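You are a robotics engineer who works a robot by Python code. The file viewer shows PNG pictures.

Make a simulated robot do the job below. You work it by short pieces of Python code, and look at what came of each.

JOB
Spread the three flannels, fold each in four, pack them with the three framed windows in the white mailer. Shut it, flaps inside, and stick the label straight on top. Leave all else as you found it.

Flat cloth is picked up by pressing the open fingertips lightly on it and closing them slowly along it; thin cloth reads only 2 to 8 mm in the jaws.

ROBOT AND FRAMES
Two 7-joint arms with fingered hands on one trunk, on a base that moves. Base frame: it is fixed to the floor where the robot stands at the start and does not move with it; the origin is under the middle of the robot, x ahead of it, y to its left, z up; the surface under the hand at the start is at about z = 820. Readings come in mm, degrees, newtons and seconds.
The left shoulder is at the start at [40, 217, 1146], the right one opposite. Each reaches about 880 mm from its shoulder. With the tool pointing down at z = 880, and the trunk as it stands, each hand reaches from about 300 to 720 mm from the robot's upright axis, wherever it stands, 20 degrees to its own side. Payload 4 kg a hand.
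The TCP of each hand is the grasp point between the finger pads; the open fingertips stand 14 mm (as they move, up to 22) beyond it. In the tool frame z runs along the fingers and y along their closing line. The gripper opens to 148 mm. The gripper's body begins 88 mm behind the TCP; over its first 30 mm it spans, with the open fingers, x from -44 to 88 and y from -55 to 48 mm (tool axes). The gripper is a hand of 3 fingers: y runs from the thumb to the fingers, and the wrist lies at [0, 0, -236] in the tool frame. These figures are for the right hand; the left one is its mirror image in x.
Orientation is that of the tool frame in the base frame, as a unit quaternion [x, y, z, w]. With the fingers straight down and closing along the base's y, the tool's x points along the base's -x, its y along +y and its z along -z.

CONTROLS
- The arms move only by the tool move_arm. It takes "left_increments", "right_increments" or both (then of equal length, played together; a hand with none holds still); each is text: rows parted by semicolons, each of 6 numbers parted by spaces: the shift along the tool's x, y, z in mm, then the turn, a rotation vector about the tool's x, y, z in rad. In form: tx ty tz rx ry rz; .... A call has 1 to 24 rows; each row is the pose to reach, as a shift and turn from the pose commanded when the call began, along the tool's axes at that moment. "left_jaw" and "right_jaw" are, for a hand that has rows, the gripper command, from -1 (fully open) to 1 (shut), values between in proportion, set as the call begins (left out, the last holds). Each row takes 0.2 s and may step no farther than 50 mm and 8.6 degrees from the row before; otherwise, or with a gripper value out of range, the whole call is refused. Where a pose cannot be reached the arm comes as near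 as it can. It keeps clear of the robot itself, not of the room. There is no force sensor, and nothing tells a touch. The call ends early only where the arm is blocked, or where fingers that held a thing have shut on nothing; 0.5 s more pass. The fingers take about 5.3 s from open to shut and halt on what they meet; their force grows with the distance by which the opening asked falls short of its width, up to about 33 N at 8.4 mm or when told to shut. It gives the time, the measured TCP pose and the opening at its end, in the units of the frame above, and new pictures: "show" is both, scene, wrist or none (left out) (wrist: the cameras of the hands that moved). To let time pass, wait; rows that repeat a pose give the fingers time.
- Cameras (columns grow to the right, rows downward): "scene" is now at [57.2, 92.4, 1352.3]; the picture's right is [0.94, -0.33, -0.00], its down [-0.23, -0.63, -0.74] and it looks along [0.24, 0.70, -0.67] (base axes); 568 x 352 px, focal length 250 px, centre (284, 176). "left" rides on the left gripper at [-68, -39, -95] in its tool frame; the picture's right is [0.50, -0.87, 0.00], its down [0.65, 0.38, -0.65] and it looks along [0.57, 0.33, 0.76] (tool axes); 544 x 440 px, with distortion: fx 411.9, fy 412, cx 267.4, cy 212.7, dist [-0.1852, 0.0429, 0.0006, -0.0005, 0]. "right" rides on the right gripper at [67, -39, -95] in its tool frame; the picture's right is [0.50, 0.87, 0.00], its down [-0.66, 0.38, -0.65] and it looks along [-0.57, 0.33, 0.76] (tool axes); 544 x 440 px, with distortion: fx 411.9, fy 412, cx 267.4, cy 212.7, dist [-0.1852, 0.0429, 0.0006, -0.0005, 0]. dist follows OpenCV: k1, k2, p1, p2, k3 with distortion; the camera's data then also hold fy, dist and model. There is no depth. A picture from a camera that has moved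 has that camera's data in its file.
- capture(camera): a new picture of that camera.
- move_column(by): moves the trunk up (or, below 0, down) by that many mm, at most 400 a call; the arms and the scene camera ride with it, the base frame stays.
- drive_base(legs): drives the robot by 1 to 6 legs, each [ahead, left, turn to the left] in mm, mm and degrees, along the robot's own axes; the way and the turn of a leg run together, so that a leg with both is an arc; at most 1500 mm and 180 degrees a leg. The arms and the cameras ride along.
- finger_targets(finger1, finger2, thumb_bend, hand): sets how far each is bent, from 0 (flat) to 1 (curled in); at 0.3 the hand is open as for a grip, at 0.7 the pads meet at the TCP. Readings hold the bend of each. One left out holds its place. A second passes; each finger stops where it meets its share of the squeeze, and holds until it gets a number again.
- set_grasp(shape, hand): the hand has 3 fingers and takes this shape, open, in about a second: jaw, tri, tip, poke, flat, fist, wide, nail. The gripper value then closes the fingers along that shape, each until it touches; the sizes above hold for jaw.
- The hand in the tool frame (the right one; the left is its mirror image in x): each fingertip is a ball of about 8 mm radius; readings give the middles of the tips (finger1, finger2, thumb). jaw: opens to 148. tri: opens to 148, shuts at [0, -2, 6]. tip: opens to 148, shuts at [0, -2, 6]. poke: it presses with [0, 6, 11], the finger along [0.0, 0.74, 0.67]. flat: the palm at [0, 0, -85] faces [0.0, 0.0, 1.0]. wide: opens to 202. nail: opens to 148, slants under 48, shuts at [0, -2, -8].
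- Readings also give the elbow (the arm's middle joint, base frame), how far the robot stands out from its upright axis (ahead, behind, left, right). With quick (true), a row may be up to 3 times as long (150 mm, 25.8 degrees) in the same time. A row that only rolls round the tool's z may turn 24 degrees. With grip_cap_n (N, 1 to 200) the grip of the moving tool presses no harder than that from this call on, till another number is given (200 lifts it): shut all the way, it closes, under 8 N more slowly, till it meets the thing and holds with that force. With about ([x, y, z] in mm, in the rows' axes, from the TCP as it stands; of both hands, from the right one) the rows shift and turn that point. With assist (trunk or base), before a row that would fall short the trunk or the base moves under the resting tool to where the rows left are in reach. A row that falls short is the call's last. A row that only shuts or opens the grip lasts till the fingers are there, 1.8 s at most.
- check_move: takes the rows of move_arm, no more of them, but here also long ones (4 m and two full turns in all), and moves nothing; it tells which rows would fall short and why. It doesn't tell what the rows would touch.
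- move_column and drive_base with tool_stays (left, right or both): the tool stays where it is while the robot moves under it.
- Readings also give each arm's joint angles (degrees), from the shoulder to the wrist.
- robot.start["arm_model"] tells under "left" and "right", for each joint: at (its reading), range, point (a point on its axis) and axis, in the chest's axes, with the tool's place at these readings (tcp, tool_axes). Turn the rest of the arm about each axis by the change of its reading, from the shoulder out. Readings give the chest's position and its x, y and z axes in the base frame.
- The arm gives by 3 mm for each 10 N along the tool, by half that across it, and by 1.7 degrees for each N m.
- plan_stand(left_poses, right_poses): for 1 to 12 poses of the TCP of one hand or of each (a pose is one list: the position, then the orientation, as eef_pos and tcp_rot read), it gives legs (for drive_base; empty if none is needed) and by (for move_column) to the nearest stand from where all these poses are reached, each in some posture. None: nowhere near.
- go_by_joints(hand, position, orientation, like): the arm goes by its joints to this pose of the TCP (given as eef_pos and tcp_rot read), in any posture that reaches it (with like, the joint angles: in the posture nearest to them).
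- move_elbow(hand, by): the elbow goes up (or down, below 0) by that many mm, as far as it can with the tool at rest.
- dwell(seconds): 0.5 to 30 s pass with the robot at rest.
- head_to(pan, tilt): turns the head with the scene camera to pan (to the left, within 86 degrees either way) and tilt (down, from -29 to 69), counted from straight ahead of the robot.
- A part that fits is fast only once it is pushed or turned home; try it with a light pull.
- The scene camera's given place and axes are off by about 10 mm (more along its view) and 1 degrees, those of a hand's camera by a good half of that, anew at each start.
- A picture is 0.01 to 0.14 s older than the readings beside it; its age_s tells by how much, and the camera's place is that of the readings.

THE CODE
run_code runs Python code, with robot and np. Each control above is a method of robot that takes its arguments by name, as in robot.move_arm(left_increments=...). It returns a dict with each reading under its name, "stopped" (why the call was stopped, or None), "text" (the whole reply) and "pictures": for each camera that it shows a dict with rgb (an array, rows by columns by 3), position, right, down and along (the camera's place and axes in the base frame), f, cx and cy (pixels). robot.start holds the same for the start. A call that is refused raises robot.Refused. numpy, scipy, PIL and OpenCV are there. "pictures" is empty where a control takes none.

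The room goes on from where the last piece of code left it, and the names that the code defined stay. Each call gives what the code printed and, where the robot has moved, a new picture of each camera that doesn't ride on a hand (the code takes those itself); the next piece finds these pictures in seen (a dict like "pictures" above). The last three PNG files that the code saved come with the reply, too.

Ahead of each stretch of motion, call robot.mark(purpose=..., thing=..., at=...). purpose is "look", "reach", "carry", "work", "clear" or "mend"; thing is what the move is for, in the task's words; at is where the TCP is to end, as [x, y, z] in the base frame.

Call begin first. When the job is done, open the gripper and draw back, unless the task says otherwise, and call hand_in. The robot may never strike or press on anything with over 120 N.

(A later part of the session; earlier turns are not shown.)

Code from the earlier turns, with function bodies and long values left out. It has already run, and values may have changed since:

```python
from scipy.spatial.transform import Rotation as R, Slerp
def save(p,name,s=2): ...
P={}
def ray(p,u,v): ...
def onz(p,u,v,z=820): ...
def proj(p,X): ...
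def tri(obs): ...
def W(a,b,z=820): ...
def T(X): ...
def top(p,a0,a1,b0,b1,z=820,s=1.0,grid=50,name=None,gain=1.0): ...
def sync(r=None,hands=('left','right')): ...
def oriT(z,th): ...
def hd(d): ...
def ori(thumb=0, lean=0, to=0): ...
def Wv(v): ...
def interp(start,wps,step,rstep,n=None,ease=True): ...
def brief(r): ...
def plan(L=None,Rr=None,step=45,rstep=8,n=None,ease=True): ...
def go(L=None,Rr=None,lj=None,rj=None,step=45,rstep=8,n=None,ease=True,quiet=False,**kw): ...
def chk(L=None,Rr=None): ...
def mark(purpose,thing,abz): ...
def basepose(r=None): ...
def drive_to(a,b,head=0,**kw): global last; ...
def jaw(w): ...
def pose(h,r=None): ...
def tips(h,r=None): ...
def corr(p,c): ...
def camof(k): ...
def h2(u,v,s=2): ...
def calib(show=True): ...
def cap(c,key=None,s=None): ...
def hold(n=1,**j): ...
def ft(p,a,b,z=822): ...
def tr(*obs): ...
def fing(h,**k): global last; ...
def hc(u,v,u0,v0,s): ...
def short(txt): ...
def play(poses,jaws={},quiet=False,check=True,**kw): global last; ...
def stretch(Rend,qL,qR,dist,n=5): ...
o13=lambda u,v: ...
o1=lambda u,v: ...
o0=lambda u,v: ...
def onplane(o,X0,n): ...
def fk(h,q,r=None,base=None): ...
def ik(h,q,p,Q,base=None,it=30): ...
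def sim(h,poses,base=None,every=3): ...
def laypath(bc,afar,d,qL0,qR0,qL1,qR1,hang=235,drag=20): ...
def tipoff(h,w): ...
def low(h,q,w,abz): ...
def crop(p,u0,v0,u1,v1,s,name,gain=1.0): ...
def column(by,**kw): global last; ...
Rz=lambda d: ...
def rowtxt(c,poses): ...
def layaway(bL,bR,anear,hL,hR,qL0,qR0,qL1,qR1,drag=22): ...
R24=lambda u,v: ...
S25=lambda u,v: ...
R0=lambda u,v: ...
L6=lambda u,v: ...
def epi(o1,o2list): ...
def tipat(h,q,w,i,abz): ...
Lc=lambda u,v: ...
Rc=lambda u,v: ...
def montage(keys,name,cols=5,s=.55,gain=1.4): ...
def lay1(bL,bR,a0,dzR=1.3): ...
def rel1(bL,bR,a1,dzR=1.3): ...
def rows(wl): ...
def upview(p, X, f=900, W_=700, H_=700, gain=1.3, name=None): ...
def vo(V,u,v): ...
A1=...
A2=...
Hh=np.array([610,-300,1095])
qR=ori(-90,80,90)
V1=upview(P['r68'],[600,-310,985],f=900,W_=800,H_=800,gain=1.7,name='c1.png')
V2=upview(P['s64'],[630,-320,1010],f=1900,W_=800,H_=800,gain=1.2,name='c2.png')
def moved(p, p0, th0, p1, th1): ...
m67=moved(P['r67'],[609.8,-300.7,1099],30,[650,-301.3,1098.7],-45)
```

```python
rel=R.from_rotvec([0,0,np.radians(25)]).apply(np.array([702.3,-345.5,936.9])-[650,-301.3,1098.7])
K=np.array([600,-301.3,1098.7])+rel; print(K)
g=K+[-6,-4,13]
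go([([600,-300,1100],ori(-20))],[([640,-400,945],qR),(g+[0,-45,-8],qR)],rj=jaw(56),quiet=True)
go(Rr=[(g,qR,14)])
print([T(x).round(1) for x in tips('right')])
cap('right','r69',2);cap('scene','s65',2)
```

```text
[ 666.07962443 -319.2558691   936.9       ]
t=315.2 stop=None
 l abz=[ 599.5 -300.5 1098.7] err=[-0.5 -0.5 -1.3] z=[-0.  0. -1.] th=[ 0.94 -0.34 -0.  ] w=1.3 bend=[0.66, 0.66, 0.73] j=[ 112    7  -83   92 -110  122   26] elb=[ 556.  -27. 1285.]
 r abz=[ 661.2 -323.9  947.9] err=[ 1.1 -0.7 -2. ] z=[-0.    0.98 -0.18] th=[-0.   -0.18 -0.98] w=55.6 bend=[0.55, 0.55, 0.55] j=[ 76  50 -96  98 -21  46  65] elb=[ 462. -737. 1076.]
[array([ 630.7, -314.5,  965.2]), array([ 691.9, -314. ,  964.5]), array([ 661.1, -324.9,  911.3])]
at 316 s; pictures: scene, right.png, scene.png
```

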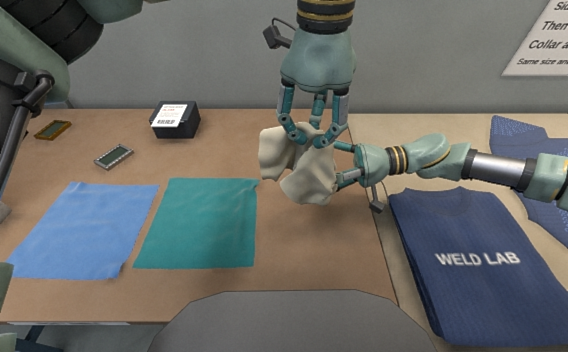

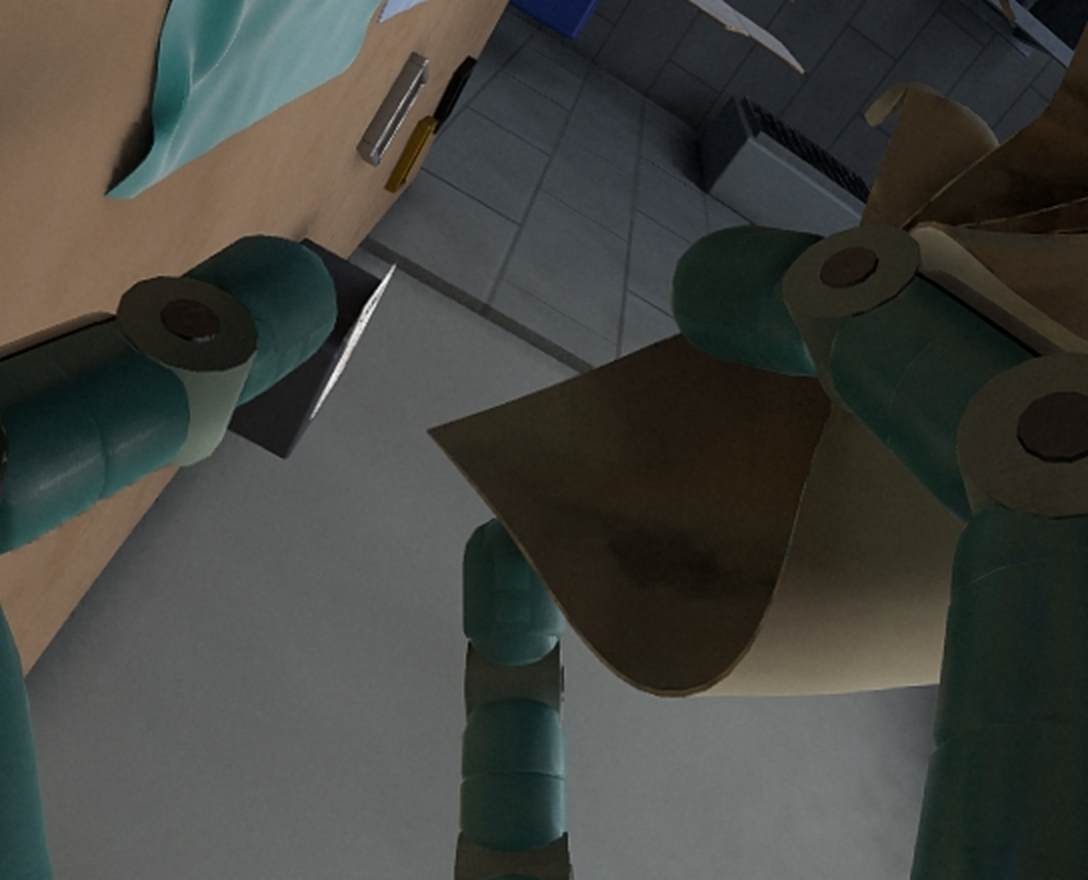

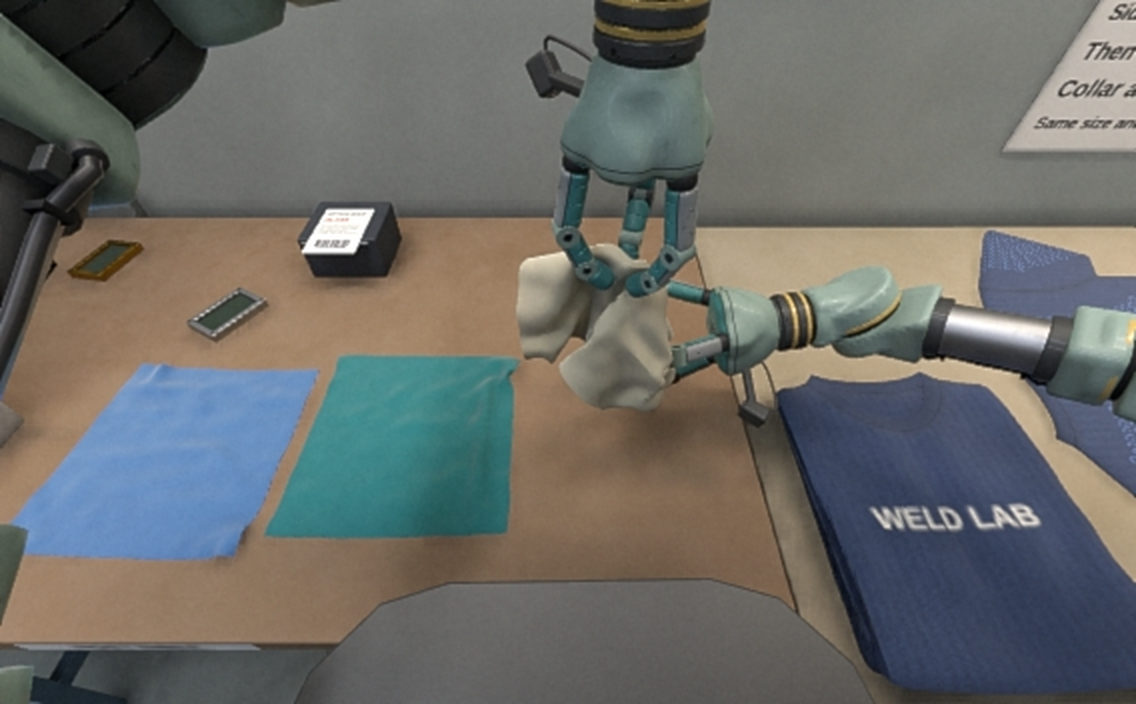

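```python
fing('right',finger1=.76,finger2=.76)
cap('right','r70',2);
```

```text
t=316.8 stop=None
 l abz=[ 599.5 -300.5 1098.7] err=[-0.5 -0.5 -1.3] z=[-0.  0. -1.] th=[ 0.94 -0.34 -0.  ] w=1.3 bend=[0.66, 0.66, 0.73] j=[ 112    7  -83   92 -110  122   26] elb=[ 556.  -27. 1285.]
 r abz=[ 661.1 -324.2  947.7] err=[ 1.  -0.9 -2.2] z=[-0.    0.98 -0.18] th=[-0.   -0.18 -0.98] w=22.1 bend=[0.72, 0.72, 0.55] j=[ 75  50 -96  98 -21  46  65] elb=[ 462. -737. 1075.]
[[6.7, 1.0, 1.8], [-7.6, 0.6, 1.6], [0.1, -36.2, 5.4]]
at 317 s; pictures: scene, right.png
```

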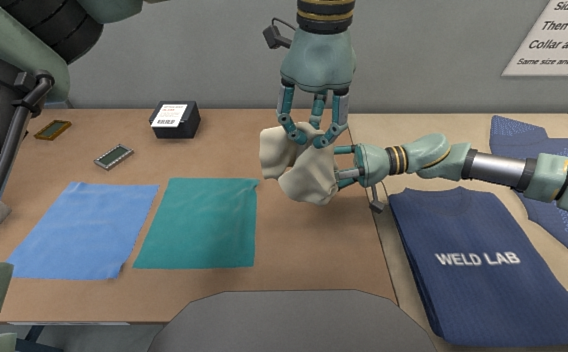

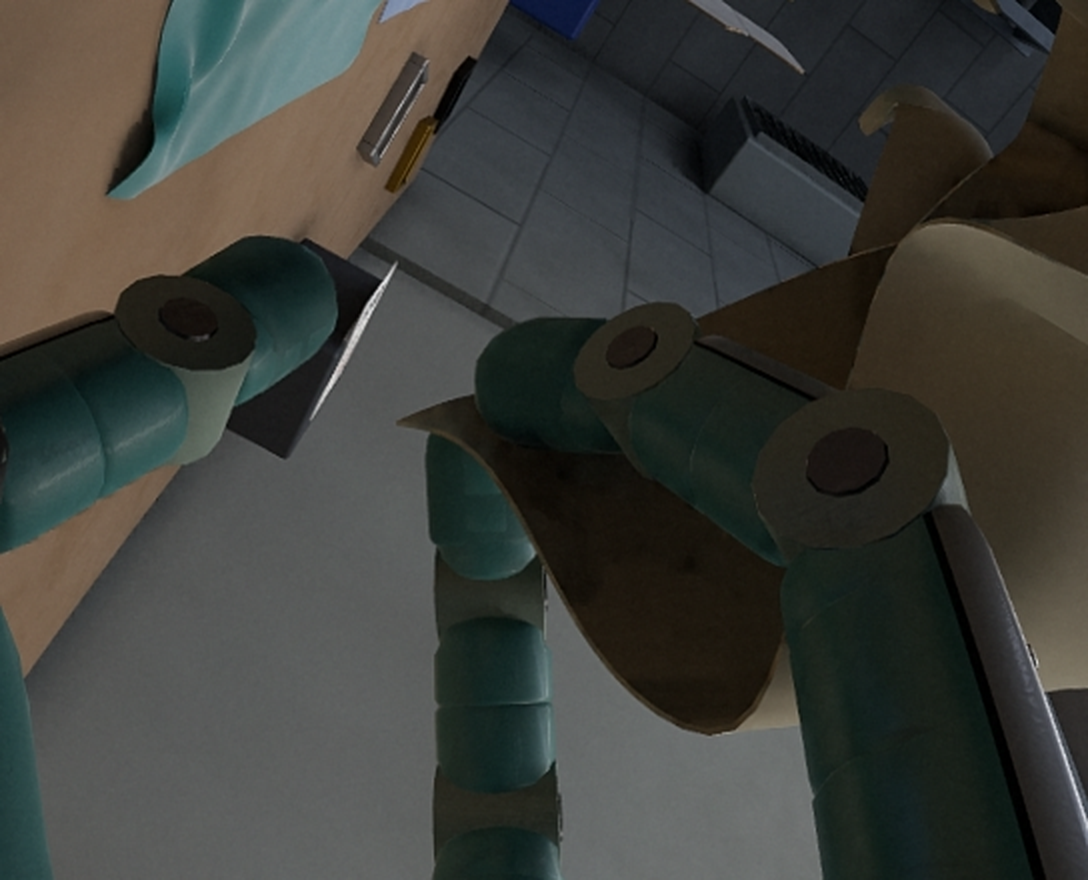

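```python
qLc=ori(90,80,-90)
pp=plan([([605,-235,1065],ori(10,20,-90))],[([655,-355,1000],ori(-90,62,90)),([635,-365,1085],ori(-90,35,90))])
print([round(float(np.linalg.norm(a[0]-b[0]))) for a,b in zip(pp['left'],pp['right'])])
mark('mend','cream flannel: hang it from a corner',[635,-365,1085])
play(pp,quiet=True)
hold(1,lj=jaw(56),quiet=True)
pp=plan([([605,-190,1070],ori(35,35,-90)),([610,-170,975],qLc)],[([630,-360,1150],ori(-90,28,90)),([620,-340,1210],ori(-90,20,90))])
sim('left',pp['left'],every=4); sim('right',pp['right'],every=100)
play(pp)
cap('left','l65',2);cap('right','r71',2);cap('scene','s66',2)
```

```text
[153, 137, 128, 119, 119, 128, 135]
l 0 [ 605. -229. 1066.] q [  93   30  -66  110 -111  110   62] e0 elb [ 550.  109. 1173.] wr [ 607. -141. 1284.]
l 4 [ 605. -189. 1063.] q [  78   41  -52  114 -105  102   82] e0 elb [ 510.  173. 1104.] wr [ 612.  -43. 1248.]
l 8 [ 608. -180. 1022.] q [ 56  45 -40 112 -94  89  92] e0 elb [ 461.  196. 1012.] wr [ 630.   19. 1146.]
l 12 [ 610. -171.  980.] q [ 34  44 -28 110 -82  74 101] e0 elb [393. 199. 934.] wr [ 614.   59. 1030.]
l 13 [ 610. -170.  975.] q [ 31  44 -27 110 -80  73 102] e0 elb [384. 198. 925.] wr [ 610.   62. 1016.]
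r 0 [ 635. -365. 1090.] q [ 133   40 -126  106  -51   61  113] e0 elb [ 443. -696. 1330.] wr [ 634. -498. 1284.]
r 13 [ 620. -340. 1210.] q [ 147   25 -125   90  -53   88  110] e0 elb [ 417. -612. 1418.] wr [ 620. -421. 1431.]
t=324.9 stop=None
 l abz=[ 609.1 -171.2  974.7] err=[-0.9 -1.2 -0.3] z=[ 0.   -0.98 -0.17] th=[-0.    0.17 -0.98] w=57.5 bend=[0.55, 0.55, 0.54] j=[ 31  43 -26 111 -82  73 104] elb=[383. 198. 919.]
 r abz=[ 620.1 -340.7 1208.6] err=[ 0.1 -0.7 -1.4] z=[ 0.01  0.34 -0.94] th=[-0.   -0.94 -0.34] w=21.6 bend=[0.72, 0.72, 0.55] j=[ 147   26 -125   92  -53   87  110] elb=[ 413. -616. 1417.]
at 327 s; pictures: scene, left.png, right.png, scene.png
```

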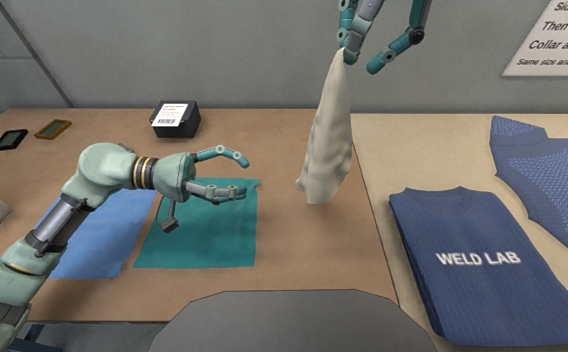

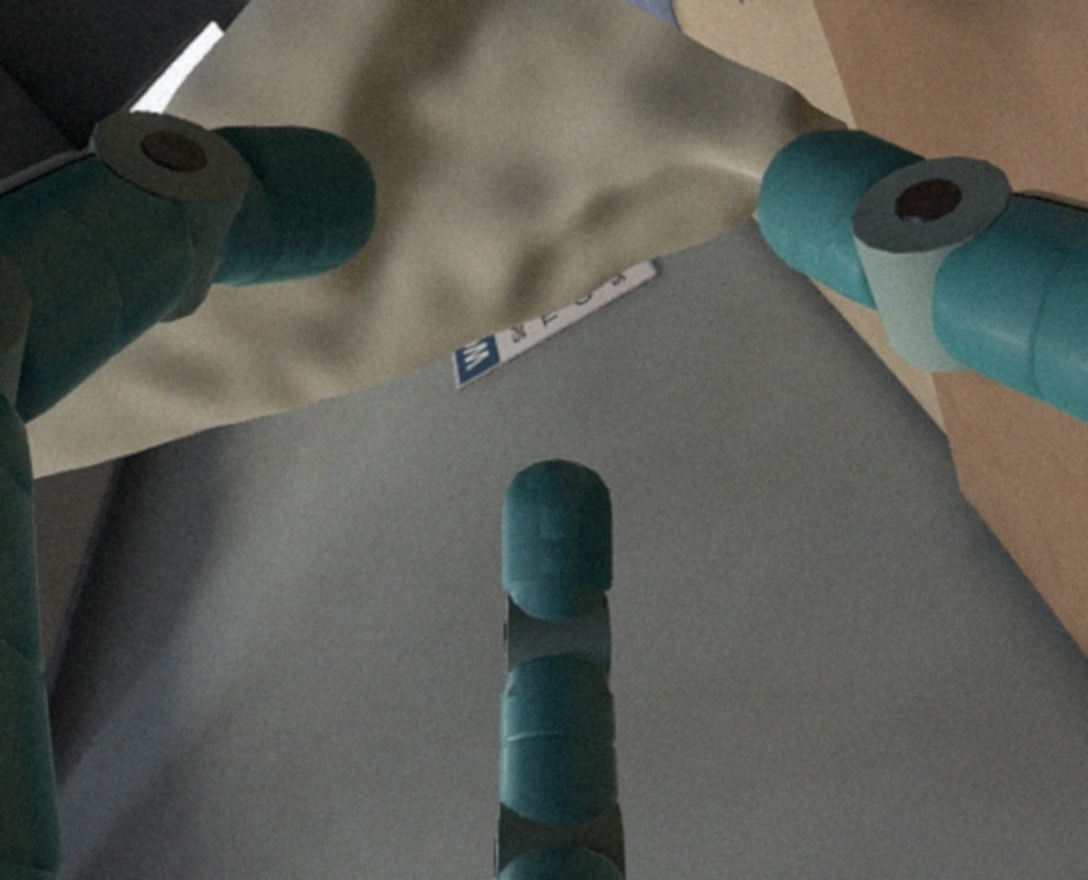

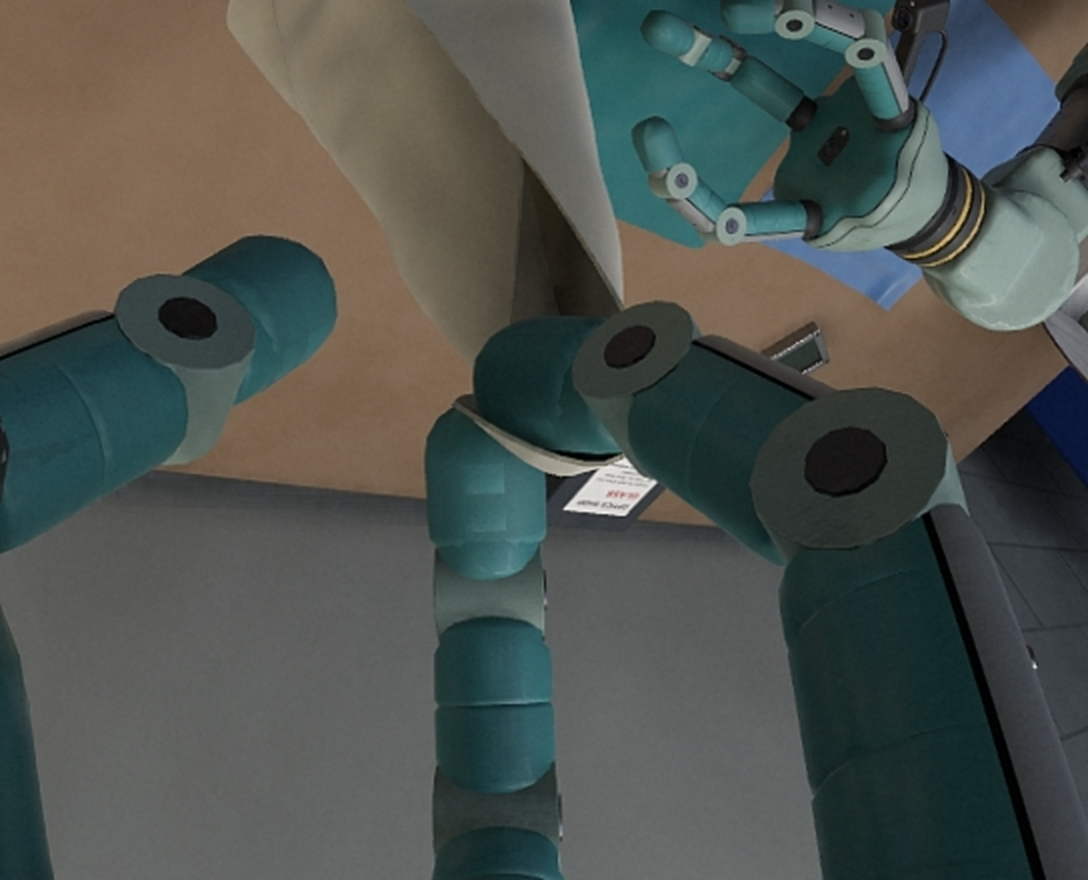

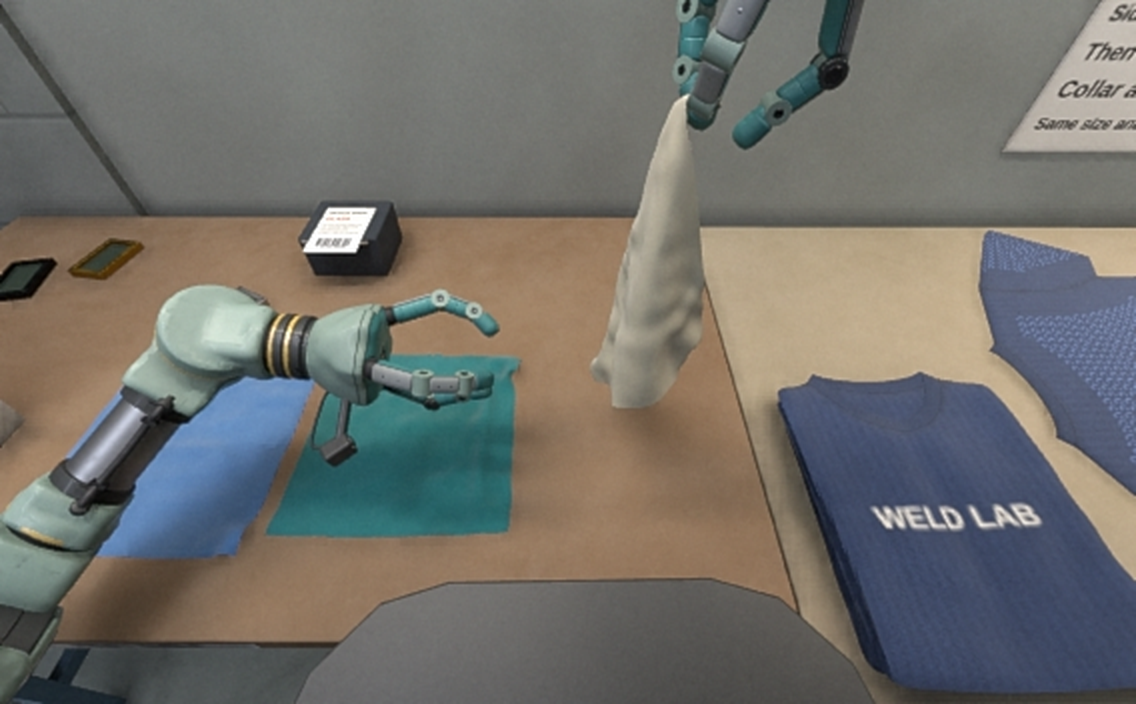

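```python
Rp=[([620,-340,1210],ori(-30,10,90)),([620,-345,1210],ori(30,0,90)),([620,-350,1210],ori(100,0,90))]
pp=plan(None,Rp); sim('right',pp['right'],every=8)
mark('mend','cream flannel: present the next corner',[620,-350,1210])
play(pp)
cap('left','l66',2);cap('right','r72');cap('scene','s67')
V1=upview(P['l66'],[620,-345,1000],f=800,W_=800,H_=800,gain=1.7,name='c1.png')
V2=upview(P['s67'],[620,-345,1020],f=1300,W_=800,H_=800,gain=1.2,name='c2.png')
```

```text
r 0 [ 620. -340. 1210.] q [ 146   25 -124   89  -54   89  106] e0 elb [ 420. -611. 1415.] wr [ 621. -418. 1432.]
r 8 [ 620. -341. 1210.] q [ 143   21 -118   86  -68  102   43] e0 elb [ 437. -585. 1413.] wr [ 622. -377. 1443.]
r 16 [ 620. -346. 1210.] q [ 142   17 -116   84  -78  112  -22] e0 elb [ 445. -561. 1414.] wr [ 620. -346. 1446.]
r 24 [ 620. -350. 1210.] q [ 140   19 -112   84  -81  115  -81] e0 elb [ 451. -569. 1407.] wr [ 620. -350. 1446.]
t=332.8 stop=None
 l abz=[ 609.2 -170.7  974.7] err=[-0.8 -0.7 -0.3] z=[ 0.   -0.98 -0.17] th=[-0.    0.17 -0.98] w=57.5 bend=[0.55, 0.55, 0.54] j=[ 30  43 -26 111 -82  73 104] elb=[383. 198. 919.]
 r abz=[ 620.4 -350.1 1207.9] err=[ 0.4 -0.1 -2.1] z=[-0. -0. -1.] th=[-0.17  0.99 -0.  ] w=19.8 bend=[0.72, 0.72, 0.55] j=[ 140   20 -112   85  -82  114  -80] elb=[ 449. -572. 1407.]
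at 334 s; pictures: scene, left.png, c1.png, c2.png
```

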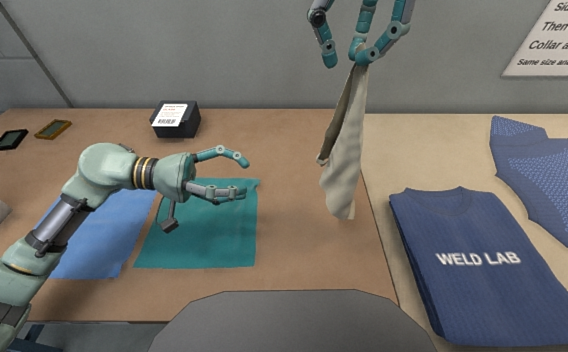

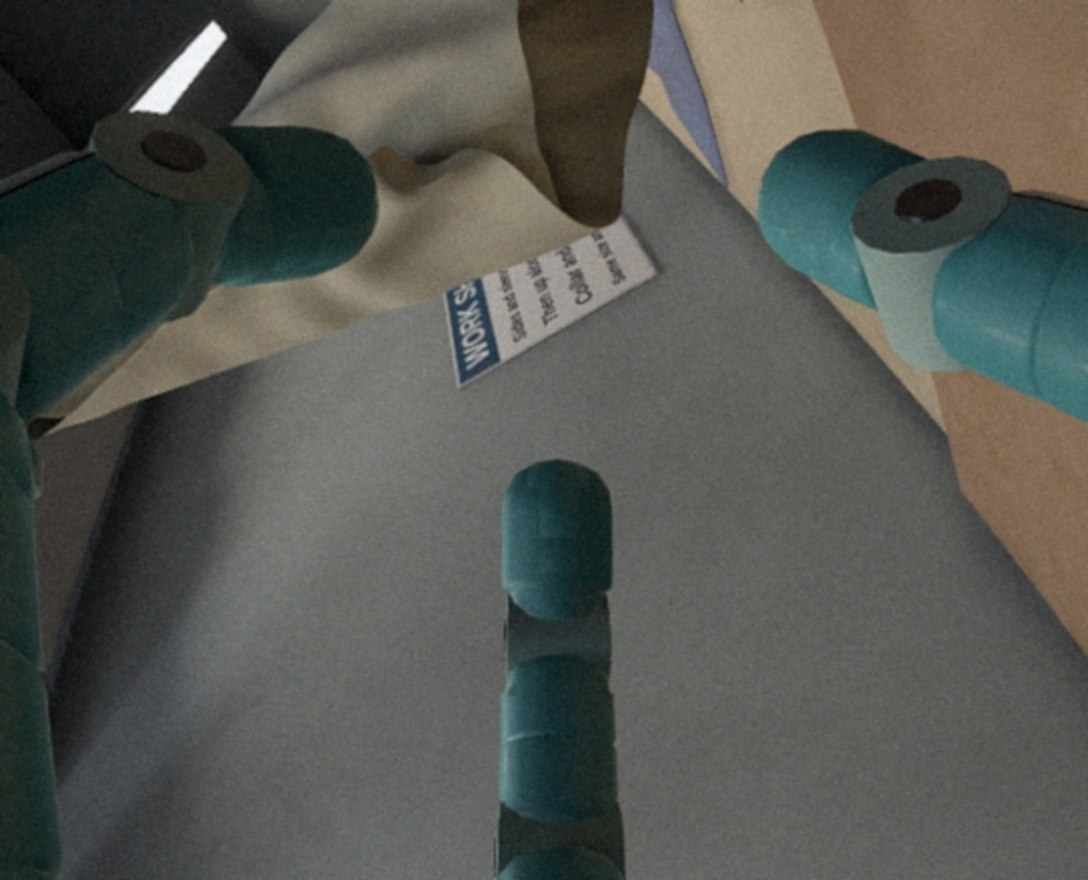

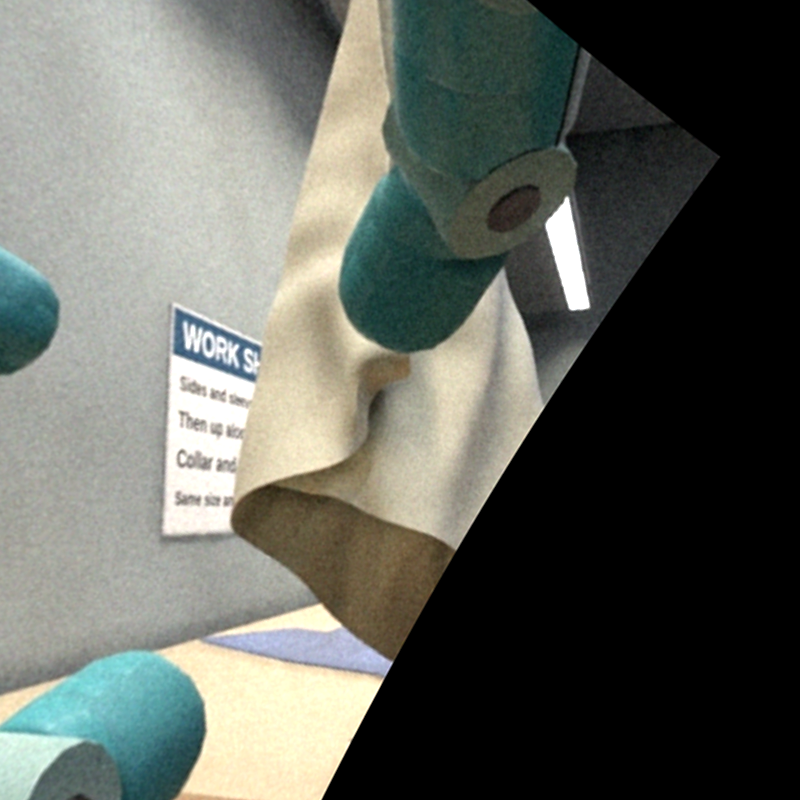

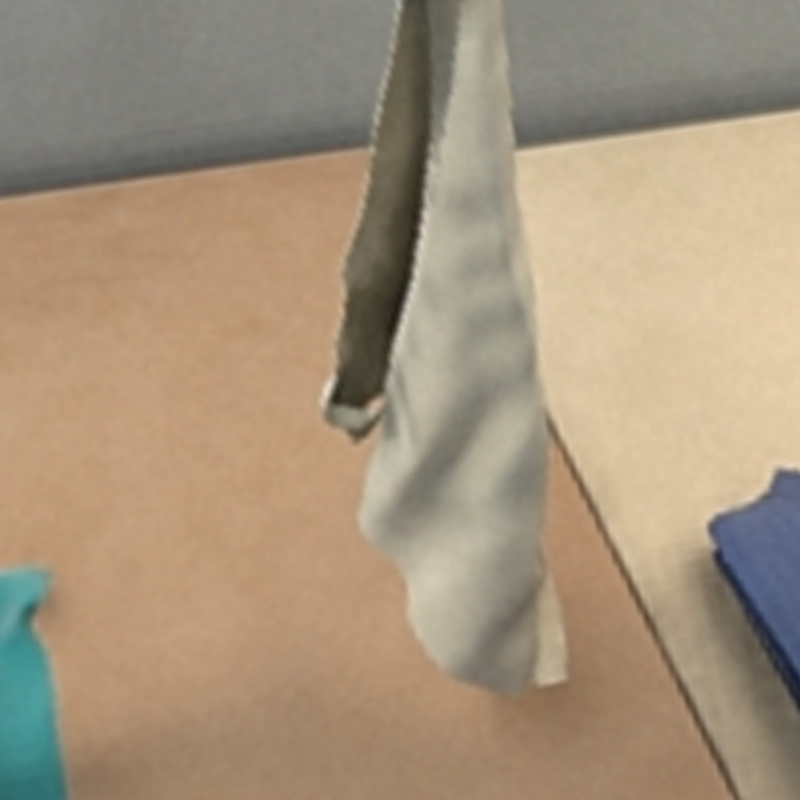

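```python
A1={'tip':(408,372),'bend':(362,385),'e1':(368,430),'e2':(345,465),'fold':(235,520)}
A2={'p':(356,440),'q':(382,402),'r':(324,405),'s':(333,378),'t':(343,275),'n':(362,520)}
Hh=np.array([620,-350,1205])
for k,uv in A1.items():
    for m,w in A2.items():
        X,e=tri([vo(V1,*uv),vo(V2,*w)]); err=np.abs(e[1]).max()
        if err<2: print(k,m,T(X).round(),'err',err,'d %.0f'%np.linalg.norm(T(X)-Hh))
crop(P['s67'],305,140,345,195,16,'c1.png',1.2); crop(P['l66'],150,40,300,150,6,'c2.png',1.8);
```

```text
tip p [ 614. -328. 1008.] err 0.9 d 198
bend p [ 627. -329. 1001.] err 1.4 d 205
bend q [ 634. -342. 1006.] err 0.5 d 200
e1 p [ 630. -332.  990.] err 1.4 d 216
e2 p [ 639. -334.  980.] err 1.7 d 227
fold q [ 685. -355.  958.] err 0.4 d 255
at 334 s; pictures: c1.png, c2.png
```

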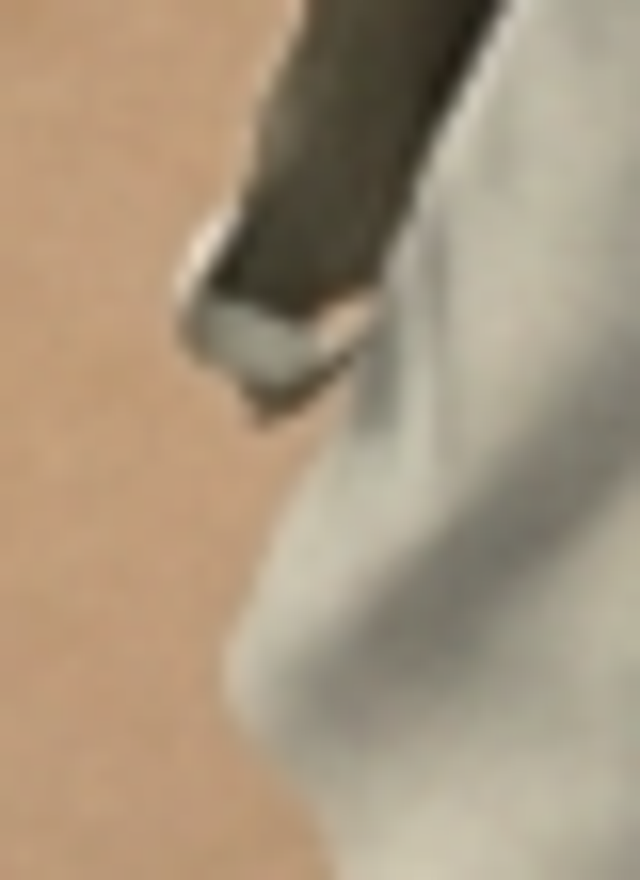

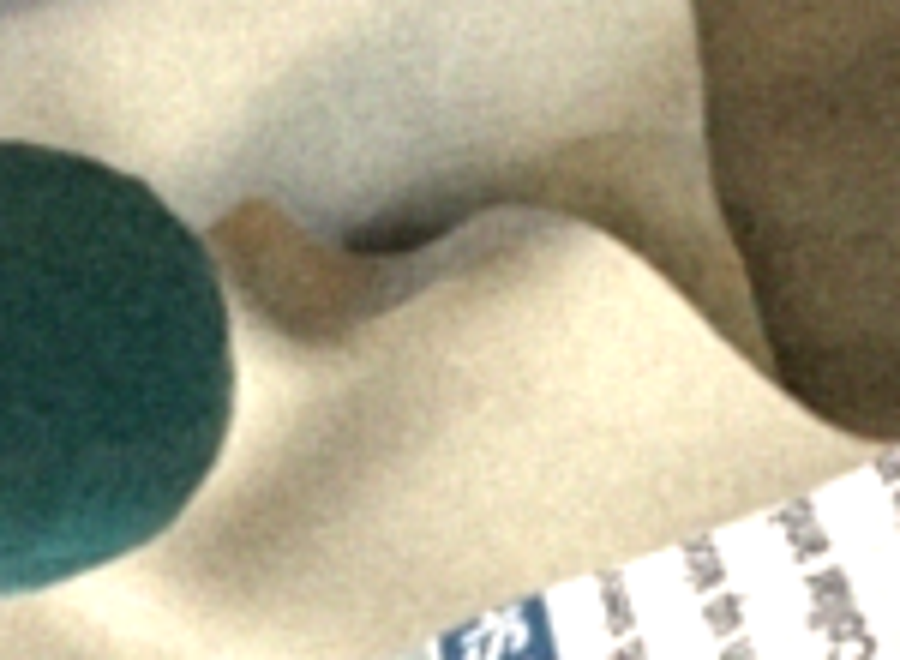

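```python
go(None,[([635,-350,1215],ori(45))])
cap('left','l67',2);cap('scene','s68')
V3=upview(P['l67'],[630,-335,1000],f=800,W_=800,H_=800,gain=1.7,name='c1.png')
V4=upview(P['s68'],[630,-345,1020],f=1300,W_=800,H_=800,gain=1.2,name='c2.png')
```

```text
t=337.1 stop=None
 l abz=[ 609.2 -170.8  974.7] err=[-0.8 -0.8 -0.3] z=[ 0.   -0.98 -0.17] th=[-0.    0.17 -0.98] w=57.5 bend=[0.55, 0.55, 0.54] j=[ 30  43 -26 111 -82  73 104] elb=[383. 198. 920.]
 r abz=[ 635.6 -350.1 1213.5] err=[ 0.6 -0.1 -1.5] z=[ 0.  0. -1.] th=[0.71 0.7  0.  ] w=20.0 bend=[0.72, 0.72, 0.55] j=[ 142   18 -116   81  -79  113  -29] elb=[ 447. -560. 1414.]
at 338 s; pictures: scene, left.png, c1.png, c2.png
```

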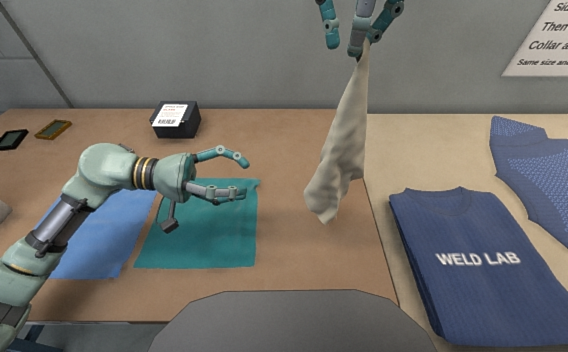

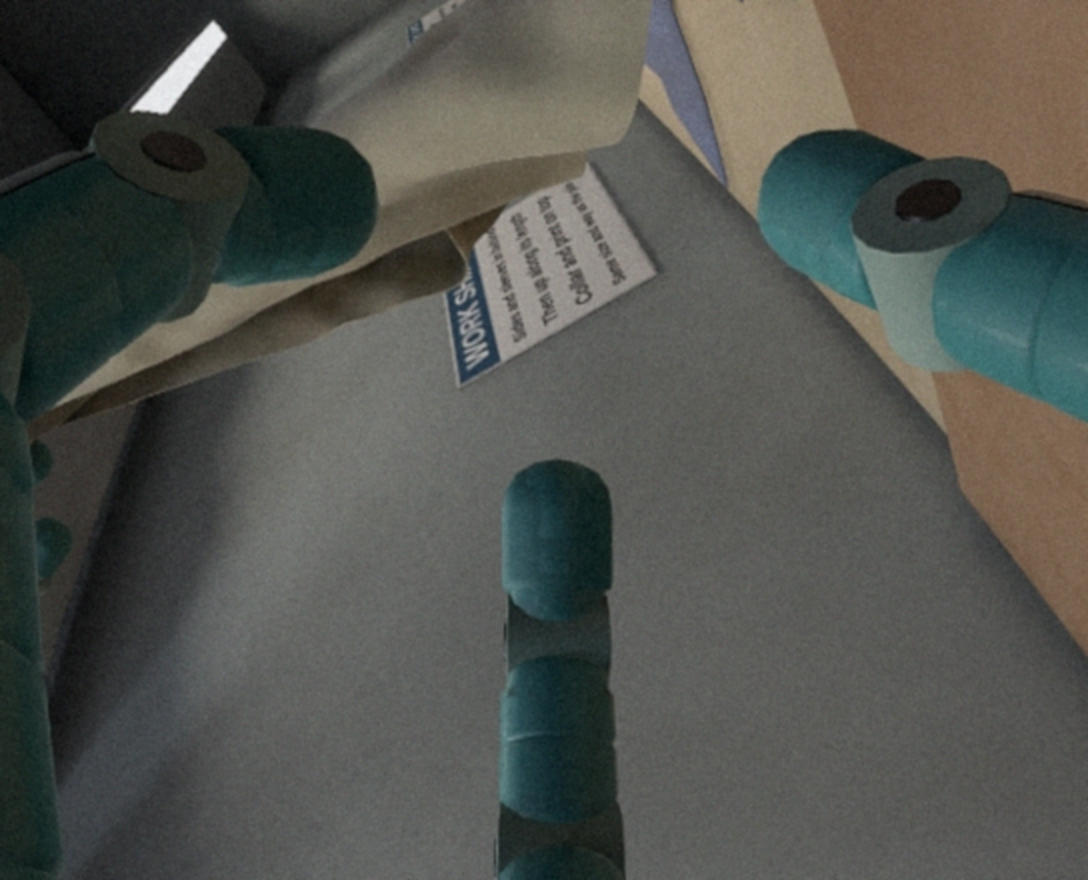

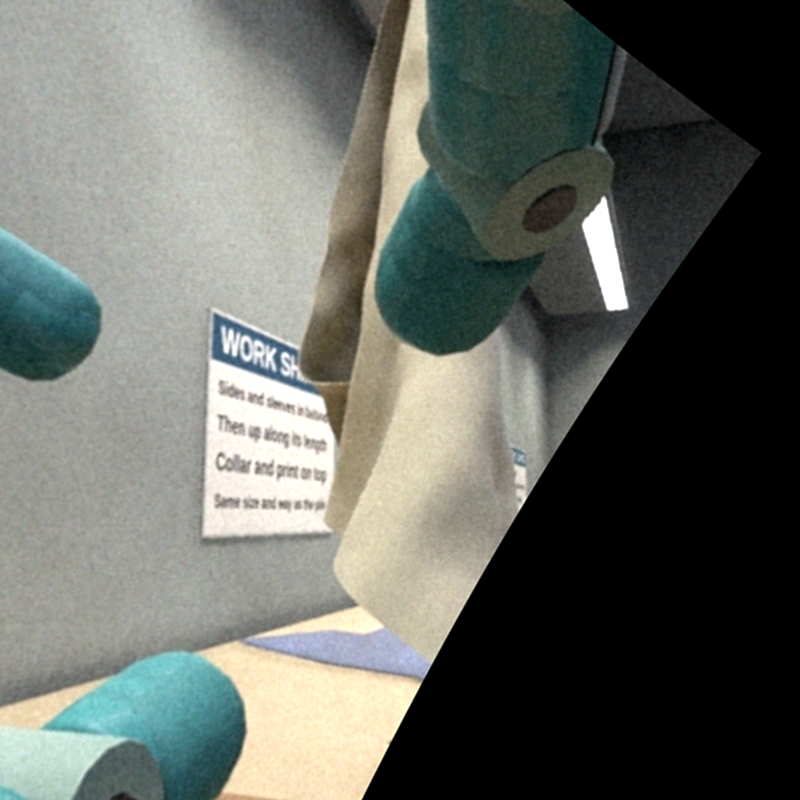

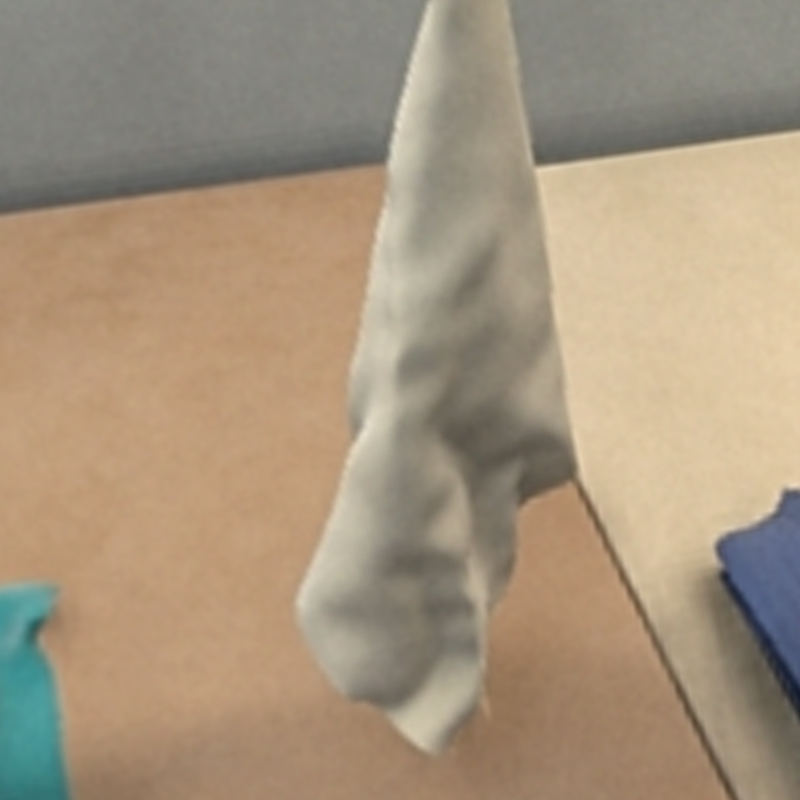

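```python
m66=moved(P['l66'],[620.4,-350.1,1207.9],100,[635.6,-350.1,1213.5],45)
ms=moved(P['s67'],[620.4,-350.1,1207.9],100,[635.6,-350.1,1213.5],45)
print('near fold'); tr(vo(V3,335,570),vo(V4,298,605))
print('tip'); tr(vo(V3,346,382),(m66,*hc(255,198,150,40,6)),(ms,*hc(262,425,305,140,16)))
tr(vo(V3,346,382),(ms,*hc(262,425,305,140,16)))
print('bulge'); tr(vo(V3,302,365),(ms,*hc(178,310,305,140,16)))
tr(vo(V3,302,365),(m66,*hc(320,335,150,40,6)))
print('near leaf'); tr(vo(V3,362,330),vo(V4,352,400)); tr(vo(V3,385,440),vo(V4,345,470))
```

```text
near fold
[ 626.9 -296.5  939.2] [[2.2, -23.3], [-1.7, -5.7]]
tip
[ 650.  -333.7 1010.1] [[-3.3, 3.7], [4.2, 1.6], [0.7, 1.3]]
[ 652.3 -338.5 1007.8] [[1.0, 1.7], [0.7, 0.1]]
bulge
[ 668.6 -342.1 1015.3] [[-0.5, -0.8], [-0.4, -0.0]]
[ 665.8 -334.4 1013. ] [[1.0, -0.7], [-1.3, 0.6]]
near leaf
[ 638.3 -327.2 1020.8] [[0.6, -5.2], [-0.7, -1.6]]
[ 632.4 -324.4  986. ] [[-0.1, 1.1], [0.1, 0.3]]
at 338 s; pictures: none, as the robot has not moved
```

```python
qLc=ori(90,75,-90)
mark('mend','cream flannel: take the next corner',[670,-310,1038])
go([([660,-260,1025],qLc),([670,-312,1038],qLc,25)],lj=jaw(32))
print([T(x).round(1) for x in tips('left')])
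cap('left','l68',2);cap('scene','s69')
V5=upview(P['l68'],[660,-340,1030],f=600,W_=800,H_=800,gain=1.7,name='c1.png')
V6=upview(P['s69'],[650,-335,1030],f=2000,W_=800,H_=800,gain=1.2,name='c2.png')
```

```text
t=340.3 stop=None
 l abz=[ 669.4 -312.3 1037.5] err=[-0.6 -0.3 -0.5] z=[ 0.   -0.97 -0.26] th=[ 0.    0.26 -0.97] w=31.2 bend=[0.61, 0.61, 0.62] j=[  53   25  -40  104 -100   70  127] elb=[505.  93. 958.]
 r abz=[ 635.3 -350.8 1213.1] err=[ 0.3 -0.8 -1.9] z=[ 0.  0. -1.] th=[0.71 0.71 0.  ] w=20.0 bend=[0.72, 0.72, 0.55] j=[ 142   18 -116   81  -79  114  -29] elb=[ 447. -560. 1414.]
[array([ 648.3, -321.6, 1047.7]), array([ 690.1, -320.9, 1047.8]), array([ 669. , -312.1, 1013.4])]
at 341 s; pictures: scene, left.png, c1.png, c2.png
```

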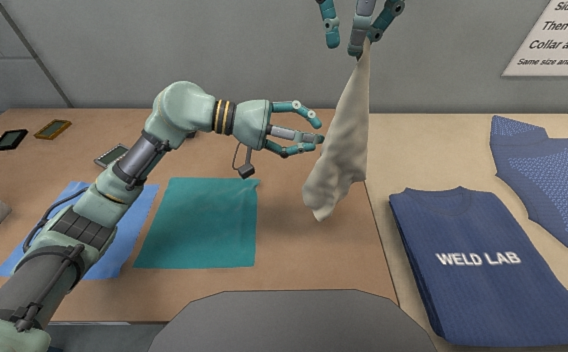

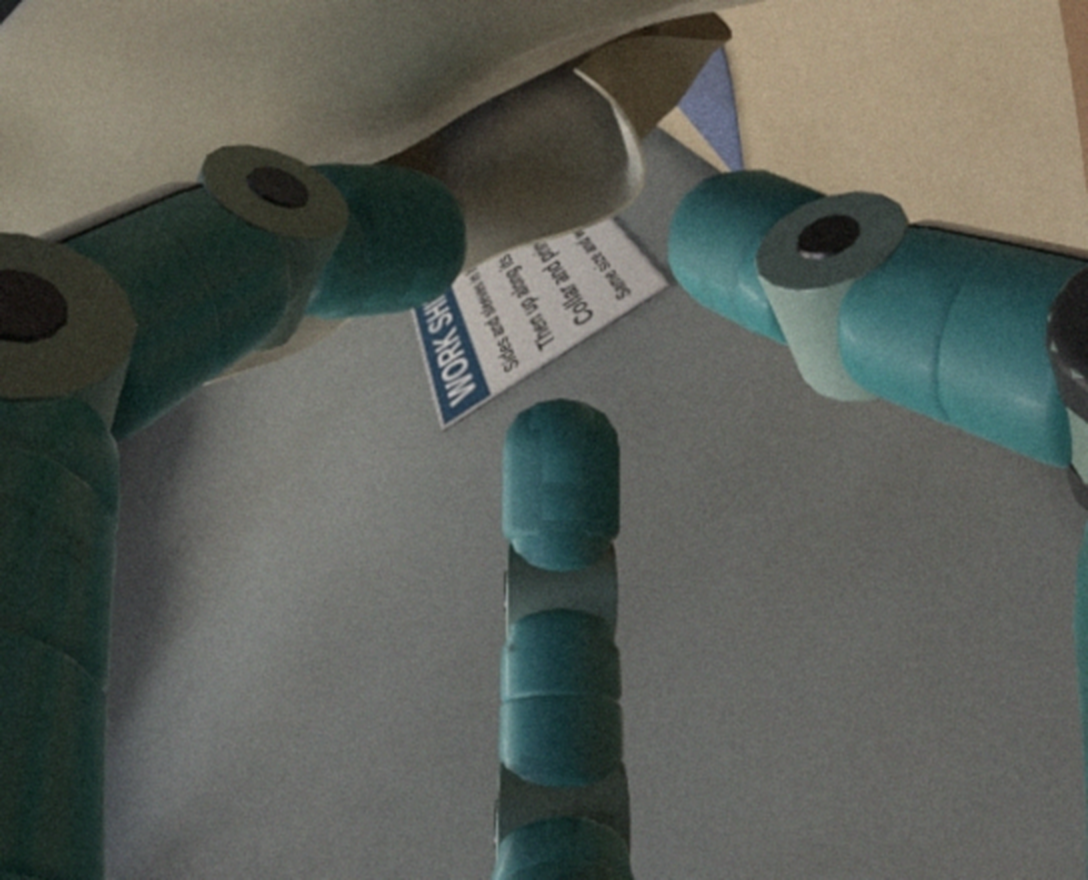

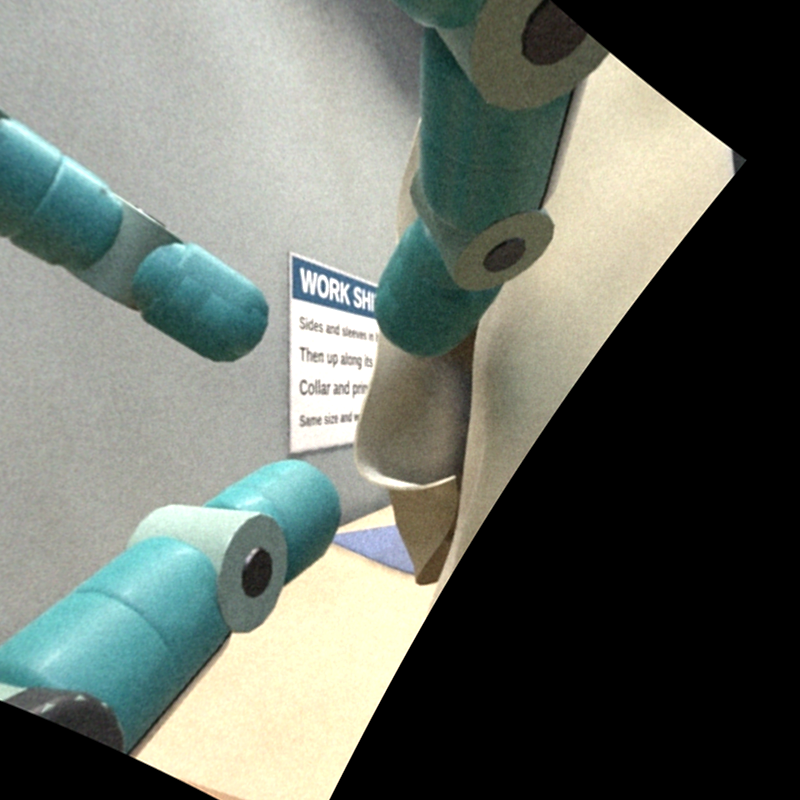

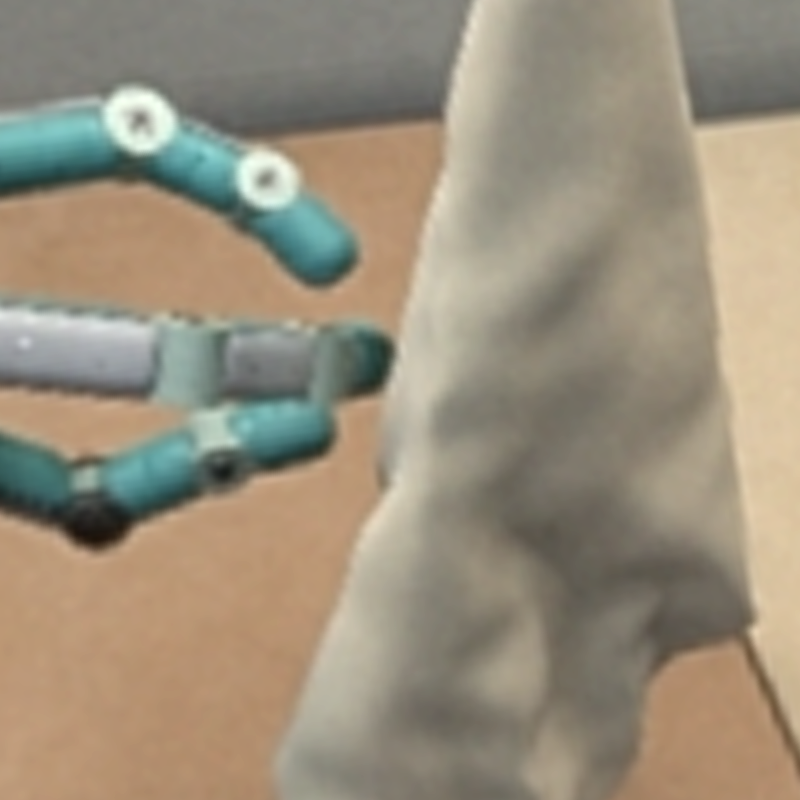

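```python
go([([671,-345,1034],qLc,14),([671,-346,1015],qLc,10)],quiet=True)
cap('left','l69')
V5=upview(P['l69'],[665,-345,1020],f=600,W_=800,H_=800,gain=1.7,name='c1.png')
fing('left',finger1=.76,finger2=.76)
cap('left','l70',2);
```

```text
t=344.0 stop=None
 l abz=[ 670.8 -346.1 1014.2] err=[-0.2 -0.1 -0.8] z=[ 0.   -0.97 -0.26] th=[ 0.    0.26 -0.97] w=10.9 bend=[0.72, 0.72, 0.62] j=[  52   21  -43  102 -103   67  127] elb=[507.  68. 945.]
 r abz=[ 635.3 -350.9 1213.1] err=[ 0.3 -0.9 -1.9] z=[ 0.  0. -1.] th=[0.71 0.71 0.  ] w=20.0 bend=[0.72, 0.72, 0.55] j=[ 142   18 -116   81  -79  114  -29] elb=[ 447. -560. 1414.]
[[-6.5, 1.4, 1.9], [6.6, 0.3, 2.0], [-0.5, -23.3, 6.1]]
at 344 s; pictures: scene, c1.png, left.png
```

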